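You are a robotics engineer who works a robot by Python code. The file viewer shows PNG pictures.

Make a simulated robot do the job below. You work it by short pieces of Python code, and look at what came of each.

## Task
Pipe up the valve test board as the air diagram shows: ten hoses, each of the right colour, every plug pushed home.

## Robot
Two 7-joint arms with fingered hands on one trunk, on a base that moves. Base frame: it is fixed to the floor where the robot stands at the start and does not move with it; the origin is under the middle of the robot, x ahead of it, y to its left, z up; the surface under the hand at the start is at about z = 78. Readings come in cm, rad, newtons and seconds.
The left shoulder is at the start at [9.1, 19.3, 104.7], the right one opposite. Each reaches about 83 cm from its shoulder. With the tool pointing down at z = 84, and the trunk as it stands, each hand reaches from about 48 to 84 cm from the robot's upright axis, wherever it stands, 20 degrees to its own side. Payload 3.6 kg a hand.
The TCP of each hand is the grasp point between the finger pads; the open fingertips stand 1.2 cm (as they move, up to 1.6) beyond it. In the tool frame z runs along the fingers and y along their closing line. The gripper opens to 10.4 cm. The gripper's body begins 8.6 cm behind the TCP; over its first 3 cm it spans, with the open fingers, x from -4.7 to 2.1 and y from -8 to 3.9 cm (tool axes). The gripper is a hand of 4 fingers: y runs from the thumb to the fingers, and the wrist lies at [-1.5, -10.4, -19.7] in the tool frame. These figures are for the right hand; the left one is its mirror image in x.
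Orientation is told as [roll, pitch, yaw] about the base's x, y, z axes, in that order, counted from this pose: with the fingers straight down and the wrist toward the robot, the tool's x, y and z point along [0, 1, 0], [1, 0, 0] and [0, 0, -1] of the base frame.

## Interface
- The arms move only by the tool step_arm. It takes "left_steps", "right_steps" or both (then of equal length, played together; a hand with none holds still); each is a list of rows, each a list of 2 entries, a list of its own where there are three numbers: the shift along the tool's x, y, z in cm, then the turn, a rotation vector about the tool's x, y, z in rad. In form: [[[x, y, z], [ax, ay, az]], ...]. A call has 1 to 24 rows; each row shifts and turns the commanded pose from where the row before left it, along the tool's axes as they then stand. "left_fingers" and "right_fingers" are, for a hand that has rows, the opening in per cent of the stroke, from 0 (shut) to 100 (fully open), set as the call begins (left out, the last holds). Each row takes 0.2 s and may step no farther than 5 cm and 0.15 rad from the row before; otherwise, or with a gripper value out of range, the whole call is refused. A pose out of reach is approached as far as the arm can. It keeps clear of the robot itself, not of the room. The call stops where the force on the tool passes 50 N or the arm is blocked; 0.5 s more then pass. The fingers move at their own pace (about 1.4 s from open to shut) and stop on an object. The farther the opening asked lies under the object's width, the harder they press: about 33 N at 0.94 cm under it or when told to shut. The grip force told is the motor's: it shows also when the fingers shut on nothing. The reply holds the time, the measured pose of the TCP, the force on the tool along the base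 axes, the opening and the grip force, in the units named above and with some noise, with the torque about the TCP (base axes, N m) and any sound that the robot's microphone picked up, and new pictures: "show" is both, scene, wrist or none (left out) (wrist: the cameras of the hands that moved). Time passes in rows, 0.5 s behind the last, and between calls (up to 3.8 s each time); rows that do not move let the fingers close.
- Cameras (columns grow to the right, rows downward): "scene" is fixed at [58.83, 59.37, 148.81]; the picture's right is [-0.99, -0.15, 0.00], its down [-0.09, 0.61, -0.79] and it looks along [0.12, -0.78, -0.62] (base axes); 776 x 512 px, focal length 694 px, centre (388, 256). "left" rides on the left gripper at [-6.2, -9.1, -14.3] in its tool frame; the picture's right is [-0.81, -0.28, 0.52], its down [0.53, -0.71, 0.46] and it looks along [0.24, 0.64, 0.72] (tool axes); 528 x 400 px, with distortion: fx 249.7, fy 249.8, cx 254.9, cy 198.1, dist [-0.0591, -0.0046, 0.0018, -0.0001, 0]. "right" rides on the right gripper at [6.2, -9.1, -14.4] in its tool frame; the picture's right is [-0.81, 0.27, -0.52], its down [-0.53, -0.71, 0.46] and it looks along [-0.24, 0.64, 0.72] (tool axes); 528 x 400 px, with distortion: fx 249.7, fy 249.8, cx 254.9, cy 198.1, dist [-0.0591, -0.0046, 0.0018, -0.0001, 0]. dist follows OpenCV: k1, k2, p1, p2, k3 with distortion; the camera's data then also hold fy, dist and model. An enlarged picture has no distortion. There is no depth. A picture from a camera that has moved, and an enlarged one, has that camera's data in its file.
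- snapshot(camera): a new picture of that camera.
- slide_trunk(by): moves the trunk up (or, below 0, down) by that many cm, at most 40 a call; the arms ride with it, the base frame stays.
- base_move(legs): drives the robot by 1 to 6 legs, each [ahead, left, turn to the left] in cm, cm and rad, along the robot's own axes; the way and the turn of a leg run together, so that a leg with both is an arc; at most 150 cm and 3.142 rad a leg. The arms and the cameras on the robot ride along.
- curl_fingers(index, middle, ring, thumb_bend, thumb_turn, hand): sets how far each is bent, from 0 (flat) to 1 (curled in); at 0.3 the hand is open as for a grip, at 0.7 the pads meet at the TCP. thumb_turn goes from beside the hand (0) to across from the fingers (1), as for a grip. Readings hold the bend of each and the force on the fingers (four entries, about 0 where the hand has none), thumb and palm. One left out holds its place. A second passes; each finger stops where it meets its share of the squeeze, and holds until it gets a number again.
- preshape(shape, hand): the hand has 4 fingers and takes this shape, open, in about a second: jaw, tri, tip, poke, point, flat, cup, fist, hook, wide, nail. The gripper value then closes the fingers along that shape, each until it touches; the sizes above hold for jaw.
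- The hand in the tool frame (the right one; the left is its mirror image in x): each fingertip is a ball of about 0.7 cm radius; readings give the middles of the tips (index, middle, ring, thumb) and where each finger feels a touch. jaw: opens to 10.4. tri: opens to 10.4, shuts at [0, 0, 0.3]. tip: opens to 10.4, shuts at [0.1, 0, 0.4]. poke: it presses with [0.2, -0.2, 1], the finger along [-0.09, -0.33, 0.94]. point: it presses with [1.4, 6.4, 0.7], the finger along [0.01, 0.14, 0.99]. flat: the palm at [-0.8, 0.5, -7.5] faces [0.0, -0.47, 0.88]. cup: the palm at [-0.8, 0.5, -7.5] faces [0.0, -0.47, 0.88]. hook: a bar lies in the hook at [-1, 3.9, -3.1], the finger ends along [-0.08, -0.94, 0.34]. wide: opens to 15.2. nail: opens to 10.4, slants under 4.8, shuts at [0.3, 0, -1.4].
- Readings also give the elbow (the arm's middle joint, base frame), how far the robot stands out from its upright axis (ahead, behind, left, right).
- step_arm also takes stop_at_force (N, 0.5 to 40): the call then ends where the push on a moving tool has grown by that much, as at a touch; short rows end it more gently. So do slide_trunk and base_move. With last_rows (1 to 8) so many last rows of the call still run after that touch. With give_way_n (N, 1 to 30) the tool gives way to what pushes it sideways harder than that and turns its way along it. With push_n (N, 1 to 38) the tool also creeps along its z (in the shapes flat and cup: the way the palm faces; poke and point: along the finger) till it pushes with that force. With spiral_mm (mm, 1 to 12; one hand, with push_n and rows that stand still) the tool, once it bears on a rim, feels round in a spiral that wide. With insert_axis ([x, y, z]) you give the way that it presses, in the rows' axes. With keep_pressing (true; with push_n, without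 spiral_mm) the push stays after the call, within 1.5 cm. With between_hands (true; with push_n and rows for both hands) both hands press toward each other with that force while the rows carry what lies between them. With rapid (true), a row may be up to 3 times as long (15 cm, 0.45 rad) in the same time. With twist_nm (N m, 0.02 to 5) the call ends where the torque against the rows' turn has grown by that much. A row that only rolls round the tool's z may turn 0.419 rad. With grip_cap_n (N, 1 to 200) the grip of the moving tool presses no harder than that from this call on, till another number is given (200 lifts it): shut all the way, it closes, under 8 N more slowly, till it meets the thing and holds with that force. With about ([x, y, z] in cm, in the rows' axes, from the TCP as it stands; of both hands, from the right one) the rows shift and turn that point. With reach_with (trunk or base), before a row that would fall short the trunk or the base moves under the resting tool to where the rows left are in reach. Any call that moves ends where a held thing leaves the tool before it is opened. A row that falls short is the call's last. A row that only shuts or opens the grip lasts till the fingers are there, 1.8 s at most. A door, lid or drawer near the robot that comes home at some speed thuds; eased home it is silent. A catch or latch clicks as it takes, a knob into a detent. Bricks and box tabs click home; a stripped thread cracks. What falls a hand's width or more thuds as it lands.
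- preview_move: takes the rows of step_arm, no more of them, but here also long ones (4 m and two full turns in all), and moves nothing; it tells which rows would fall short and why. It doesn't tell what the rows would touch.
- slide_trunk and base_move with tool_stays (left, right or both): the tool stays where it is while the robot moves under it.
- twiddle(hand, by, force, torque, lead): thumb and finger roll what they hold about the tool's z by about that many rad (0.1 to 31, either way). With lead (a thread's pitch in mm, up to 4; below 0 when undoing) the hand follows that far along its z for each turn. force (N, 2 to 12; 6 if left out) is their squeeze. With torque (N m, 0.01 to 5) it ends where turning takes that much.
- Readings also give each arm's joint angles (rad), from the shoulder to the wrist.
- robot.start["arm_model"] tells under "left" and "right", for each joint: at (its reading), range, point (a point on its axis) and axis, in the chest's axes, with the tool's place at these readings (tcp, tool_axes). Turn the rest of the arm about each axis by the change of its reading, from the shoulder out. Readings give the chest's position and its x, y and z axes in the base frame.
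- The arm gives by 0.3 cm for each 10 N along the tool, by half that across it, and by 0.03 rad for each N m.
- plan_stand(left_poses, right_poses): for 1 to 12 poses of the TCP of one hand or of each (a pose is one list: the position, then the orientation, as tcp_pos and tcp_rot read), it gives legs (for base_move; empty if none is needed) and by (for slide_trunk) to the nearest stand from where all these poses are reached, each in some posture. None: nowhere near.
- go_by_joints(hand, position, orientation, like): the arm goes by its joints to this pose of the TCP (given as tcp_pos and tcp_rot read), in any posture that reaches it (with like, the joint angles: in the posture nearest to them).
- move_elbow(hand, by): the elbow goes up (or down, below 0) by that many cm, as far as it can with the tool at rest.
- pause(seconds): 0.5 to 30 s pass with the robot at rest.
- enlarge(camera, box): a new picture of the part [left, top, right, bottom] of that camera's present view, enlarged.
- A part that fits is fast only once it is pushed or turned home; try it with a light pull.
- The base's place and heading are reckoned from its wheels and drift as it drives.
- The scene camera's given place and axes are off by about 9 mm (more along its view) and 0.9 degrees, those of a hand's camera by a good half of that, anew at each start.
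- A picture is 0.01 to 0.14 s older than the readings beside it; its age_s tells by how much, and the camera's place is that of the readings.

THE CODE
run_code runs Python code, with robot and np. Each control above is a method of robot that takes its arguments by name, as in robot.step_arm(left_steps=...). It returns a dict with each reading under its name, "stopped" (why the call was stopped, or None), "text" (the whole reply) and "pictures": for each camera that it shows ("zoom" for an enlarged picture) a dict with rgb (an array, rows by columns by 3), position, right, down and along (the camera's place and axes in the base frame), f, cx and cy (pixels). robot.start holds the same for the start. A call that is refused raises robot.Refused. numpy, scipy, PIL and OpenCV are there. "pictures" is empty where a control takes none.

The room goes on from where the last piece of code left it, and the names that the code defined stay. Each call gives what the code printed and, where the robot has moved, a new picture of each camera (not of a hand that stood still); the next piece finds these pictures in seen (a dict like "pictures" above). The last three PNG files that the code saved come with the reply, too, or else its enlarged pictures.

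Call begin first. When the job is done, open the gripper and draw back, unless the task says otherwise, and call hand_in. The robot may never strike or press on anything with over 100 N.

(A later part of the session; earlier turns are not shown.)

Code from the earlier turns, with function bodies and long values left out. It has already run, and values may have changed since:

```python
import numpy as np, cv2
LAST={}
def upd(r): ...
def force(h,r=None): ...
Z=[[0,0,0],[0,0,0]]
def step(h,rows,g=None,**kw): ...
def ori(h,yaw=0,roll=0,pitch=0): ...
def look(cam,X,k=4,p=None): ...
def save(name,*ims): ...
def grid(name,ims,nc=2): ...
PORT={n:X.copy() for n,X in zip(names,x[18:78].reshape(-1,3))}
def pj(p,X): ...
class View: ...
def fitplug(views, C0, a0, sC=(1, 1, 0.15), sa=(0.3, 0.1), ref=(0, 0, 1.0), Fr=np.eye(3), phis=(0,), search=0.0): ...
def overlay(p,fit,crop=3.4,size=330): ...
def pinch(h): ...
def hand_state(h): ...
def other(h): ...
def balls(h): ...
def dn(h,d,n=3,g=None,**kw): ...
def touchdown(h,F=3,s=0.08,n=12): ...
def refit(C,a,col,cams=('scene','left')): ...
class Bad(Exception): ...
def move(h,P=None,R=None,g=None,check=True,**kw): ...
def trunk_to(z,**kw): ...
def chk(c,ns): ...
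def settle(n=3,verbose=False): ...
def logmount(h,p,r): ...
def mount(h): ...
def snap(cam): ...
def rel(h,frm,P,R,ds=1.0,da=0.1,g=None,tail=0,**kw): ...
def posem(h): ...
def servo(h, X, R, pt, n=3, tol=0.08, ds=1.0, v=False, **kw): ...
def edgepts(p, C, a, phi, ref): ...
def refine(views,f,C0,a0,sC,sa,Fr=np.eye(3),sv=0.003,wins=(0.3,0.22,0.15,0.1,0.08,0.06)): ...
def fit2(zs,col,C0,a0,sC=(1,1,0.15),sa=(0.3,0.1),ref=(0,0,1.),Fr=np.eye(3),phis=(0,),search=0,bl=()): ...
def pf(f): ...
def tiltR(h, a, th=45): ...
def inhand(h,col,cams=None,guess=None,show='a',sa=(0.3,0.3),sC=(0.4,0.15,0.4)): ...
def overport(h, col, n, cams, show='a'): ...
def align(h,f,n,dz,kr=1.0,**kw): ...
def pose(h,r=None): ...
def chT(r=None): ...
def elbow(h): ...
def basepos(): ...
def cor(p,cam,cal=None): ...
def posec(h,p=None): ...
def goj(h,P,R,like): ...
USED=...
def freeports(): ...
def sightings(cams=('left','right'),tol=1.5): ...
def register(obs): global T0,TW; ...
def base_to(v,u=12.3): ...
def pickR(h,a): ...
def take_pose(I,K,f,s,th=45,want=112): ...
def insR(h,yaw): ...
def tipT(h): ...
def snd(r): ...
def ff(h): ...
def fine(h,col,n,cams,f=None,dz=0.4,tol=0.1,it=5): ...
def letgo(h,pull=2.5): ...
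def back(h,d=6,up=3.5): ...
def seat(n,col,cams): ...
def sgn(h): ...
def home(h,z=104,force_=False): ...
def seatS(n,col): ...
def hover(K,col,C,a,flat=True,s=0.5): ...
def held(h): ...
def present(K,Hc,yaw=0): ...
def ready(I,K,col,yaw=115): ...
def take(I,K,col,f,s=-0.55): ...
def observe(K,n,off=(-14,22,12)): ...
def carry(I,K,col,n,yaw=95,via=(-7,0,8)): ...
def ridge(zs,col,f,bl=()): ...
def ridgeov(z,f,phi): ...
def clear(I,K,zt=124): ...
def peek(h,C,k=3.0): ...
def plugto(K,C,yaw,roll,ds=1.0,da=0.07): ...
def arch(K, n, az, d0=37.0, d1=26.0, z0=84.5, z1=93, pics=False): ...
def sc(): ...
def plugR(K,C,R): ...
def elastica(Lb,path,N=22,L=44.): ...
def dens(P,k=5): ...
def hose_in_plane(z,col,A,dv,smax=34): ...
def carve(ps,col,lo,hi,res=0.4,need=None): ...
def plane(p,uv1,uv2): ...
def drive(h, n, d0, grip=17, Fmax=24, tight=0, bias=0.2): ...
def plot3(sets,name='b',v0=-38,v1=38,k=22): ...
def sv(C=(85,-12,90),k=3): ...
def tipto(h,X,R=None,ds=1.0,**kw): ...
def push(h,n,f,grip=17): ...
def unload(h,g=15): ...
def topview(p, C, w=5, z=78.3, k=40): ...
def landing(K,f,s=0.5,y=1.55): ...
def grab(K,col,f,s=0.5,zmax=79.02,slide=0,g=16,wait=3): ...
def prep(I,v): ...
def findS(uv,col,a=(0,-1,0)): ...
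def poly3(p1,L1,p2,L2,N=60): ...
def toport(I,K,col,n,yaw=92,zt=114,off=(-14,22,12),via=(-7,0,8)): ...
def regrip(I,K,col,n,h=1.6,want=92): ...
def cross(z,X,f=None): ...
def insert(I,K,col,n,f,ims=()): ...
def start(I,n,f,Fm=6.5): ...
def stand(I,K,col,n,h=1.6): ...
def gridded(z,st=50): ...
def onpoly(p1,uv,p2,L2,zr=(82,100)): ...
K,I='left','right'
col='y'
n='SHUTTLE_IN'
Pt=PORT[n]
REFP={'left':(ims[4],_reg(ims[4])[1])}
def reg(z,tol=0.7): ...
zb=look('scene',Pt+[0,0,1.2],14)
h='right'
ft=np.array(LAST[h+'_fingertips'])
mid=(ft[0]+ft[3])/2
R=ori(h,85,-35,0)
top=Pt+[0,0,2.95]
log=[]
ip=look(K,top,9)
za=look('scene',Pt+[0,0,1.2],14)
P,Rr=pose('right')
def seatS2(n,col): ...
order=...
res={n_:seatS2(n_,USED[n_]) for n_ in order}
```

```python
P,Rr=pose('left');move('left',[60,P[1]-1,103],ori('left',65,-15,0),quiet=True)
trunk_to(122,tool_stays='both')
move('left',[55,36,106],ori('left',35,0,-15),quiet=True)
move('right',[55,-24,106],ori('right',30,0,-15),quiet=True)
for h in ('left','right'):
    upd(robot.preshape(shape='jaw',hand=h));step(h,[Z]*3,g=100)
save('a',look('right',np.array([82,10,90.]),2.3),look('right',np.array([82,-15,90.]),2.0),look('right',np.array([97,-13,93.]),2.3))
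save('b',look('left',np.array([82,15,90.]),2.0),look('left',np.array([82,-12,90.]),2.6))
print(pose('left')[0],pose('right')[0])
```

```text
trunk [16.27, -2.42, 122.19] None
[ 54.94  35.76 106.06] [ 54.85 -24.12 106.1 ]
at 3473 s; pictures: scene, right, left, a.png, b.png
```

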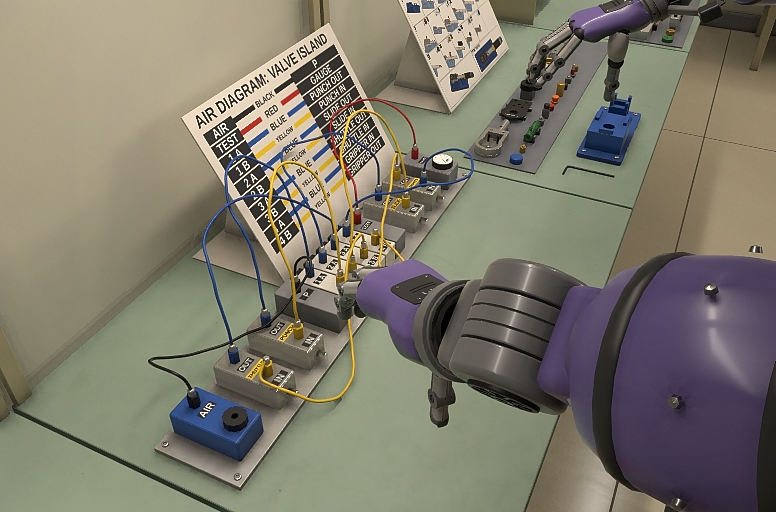

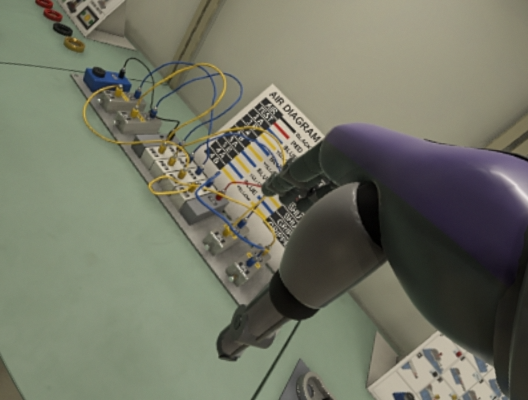

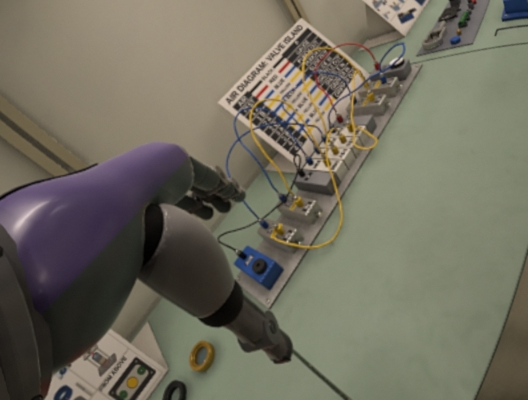

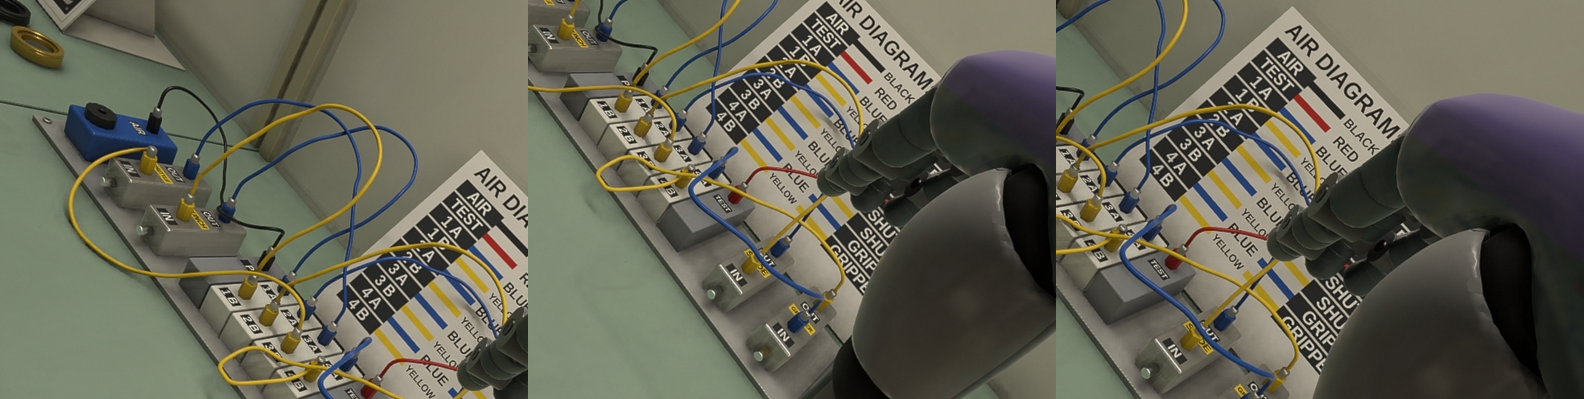

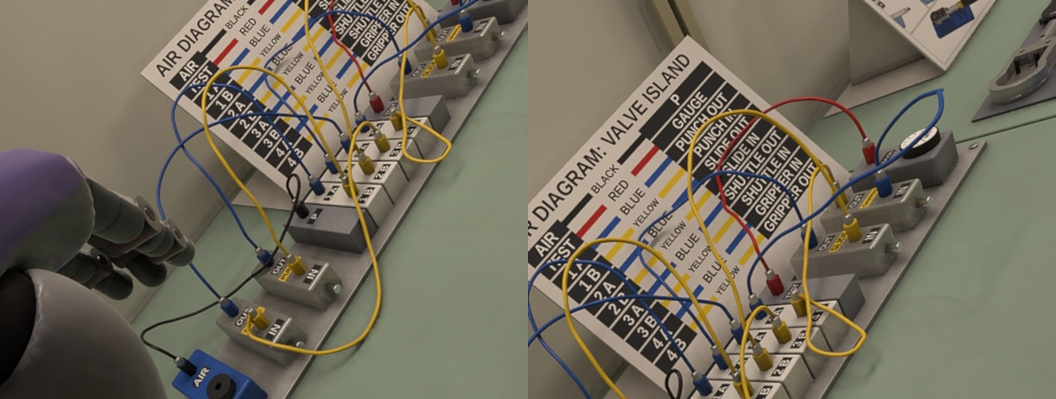

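```python
move('left',[54,40,108],ori('left',20,10,-10),quiet=True)
upd(robot.pause(seconds=10));print(force('left'),force('right'),snd(LAST))
r2={n_:seatS2(n_,USED[n_]) for n_ in order}
print({n_:(round(float(r2[n_][0]),2),int(r2[n_][1])) for n_ in order})
S=snap('scene');save('a',robot.start['pictures']['scene']['rgb'],S['rgb'])
```

```text
[-0.05 -0.04  0.03] [ 0.01 -0.06  0.05] []
{'AIR': (0.91, 41), 'P': (0.94, 38), 'TEST': (1.0, 40), 'GAUGE': (1.01, 44), '1A': (1.0, 43), 'PUNCH_OUT': (0.93, 35), '1B': (0.98, 40), 'PUNCH_IN': (0.97, 32), '2A': (0.99, 44), 'SLIDE_OUT': (0.96, 36), '2B': (0.95, 40), 'SLIDE_IN': (0.94, 41), '3A': (0.97, 44), 'SHUTTLE_OUT': (0.93, 41), '3B': (0.93, 43), 'SHUTTLE_IN': (0.93, 41), '4A': (0.99, 30), 'GRIPPER_IN': (0.94, 38), '4B': (0.97, 29), 'GRIPPER_OUT': (0.95, 40)}
at 3484 s; pictures: scene, left, a.png
```

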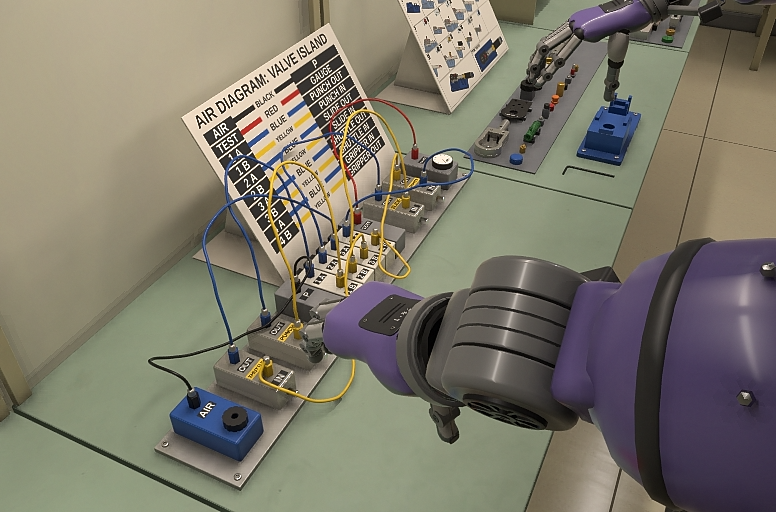

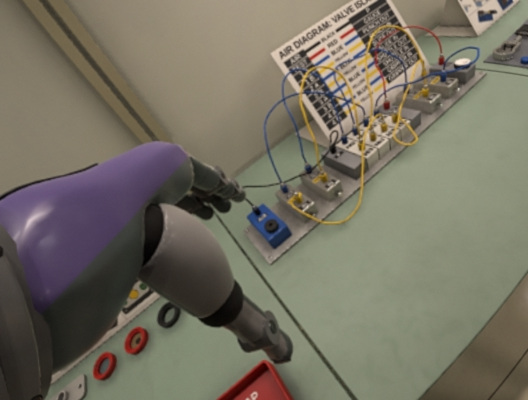

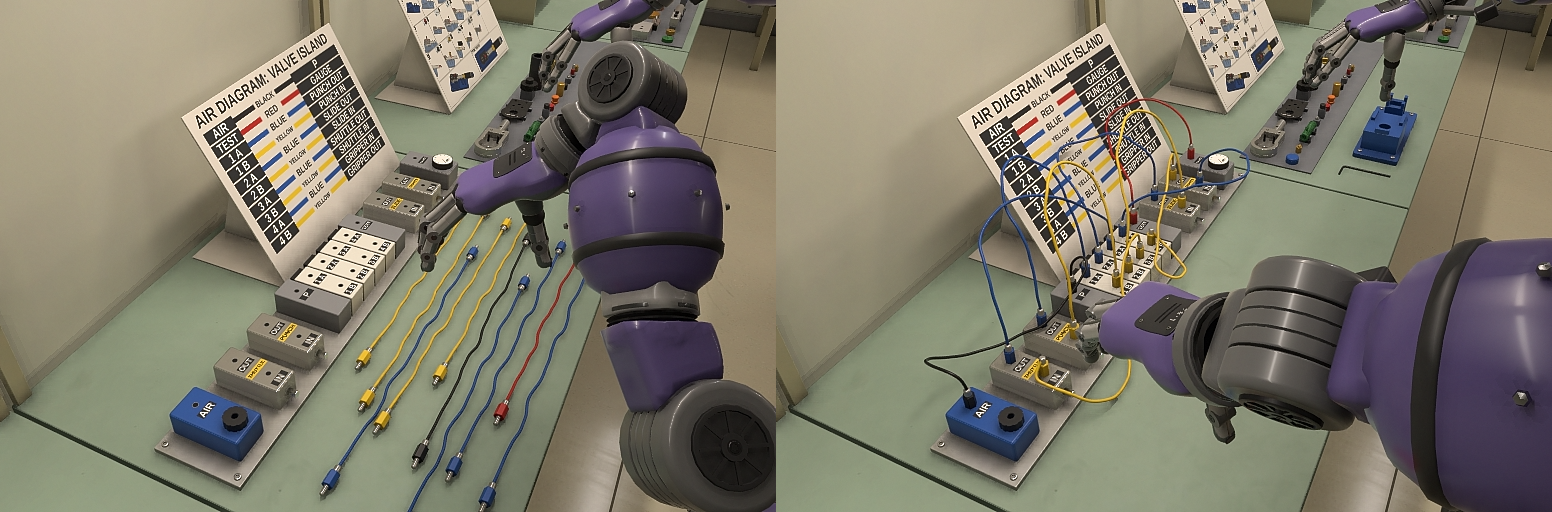

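Request:
hand_in()

```text
Handed in.
```

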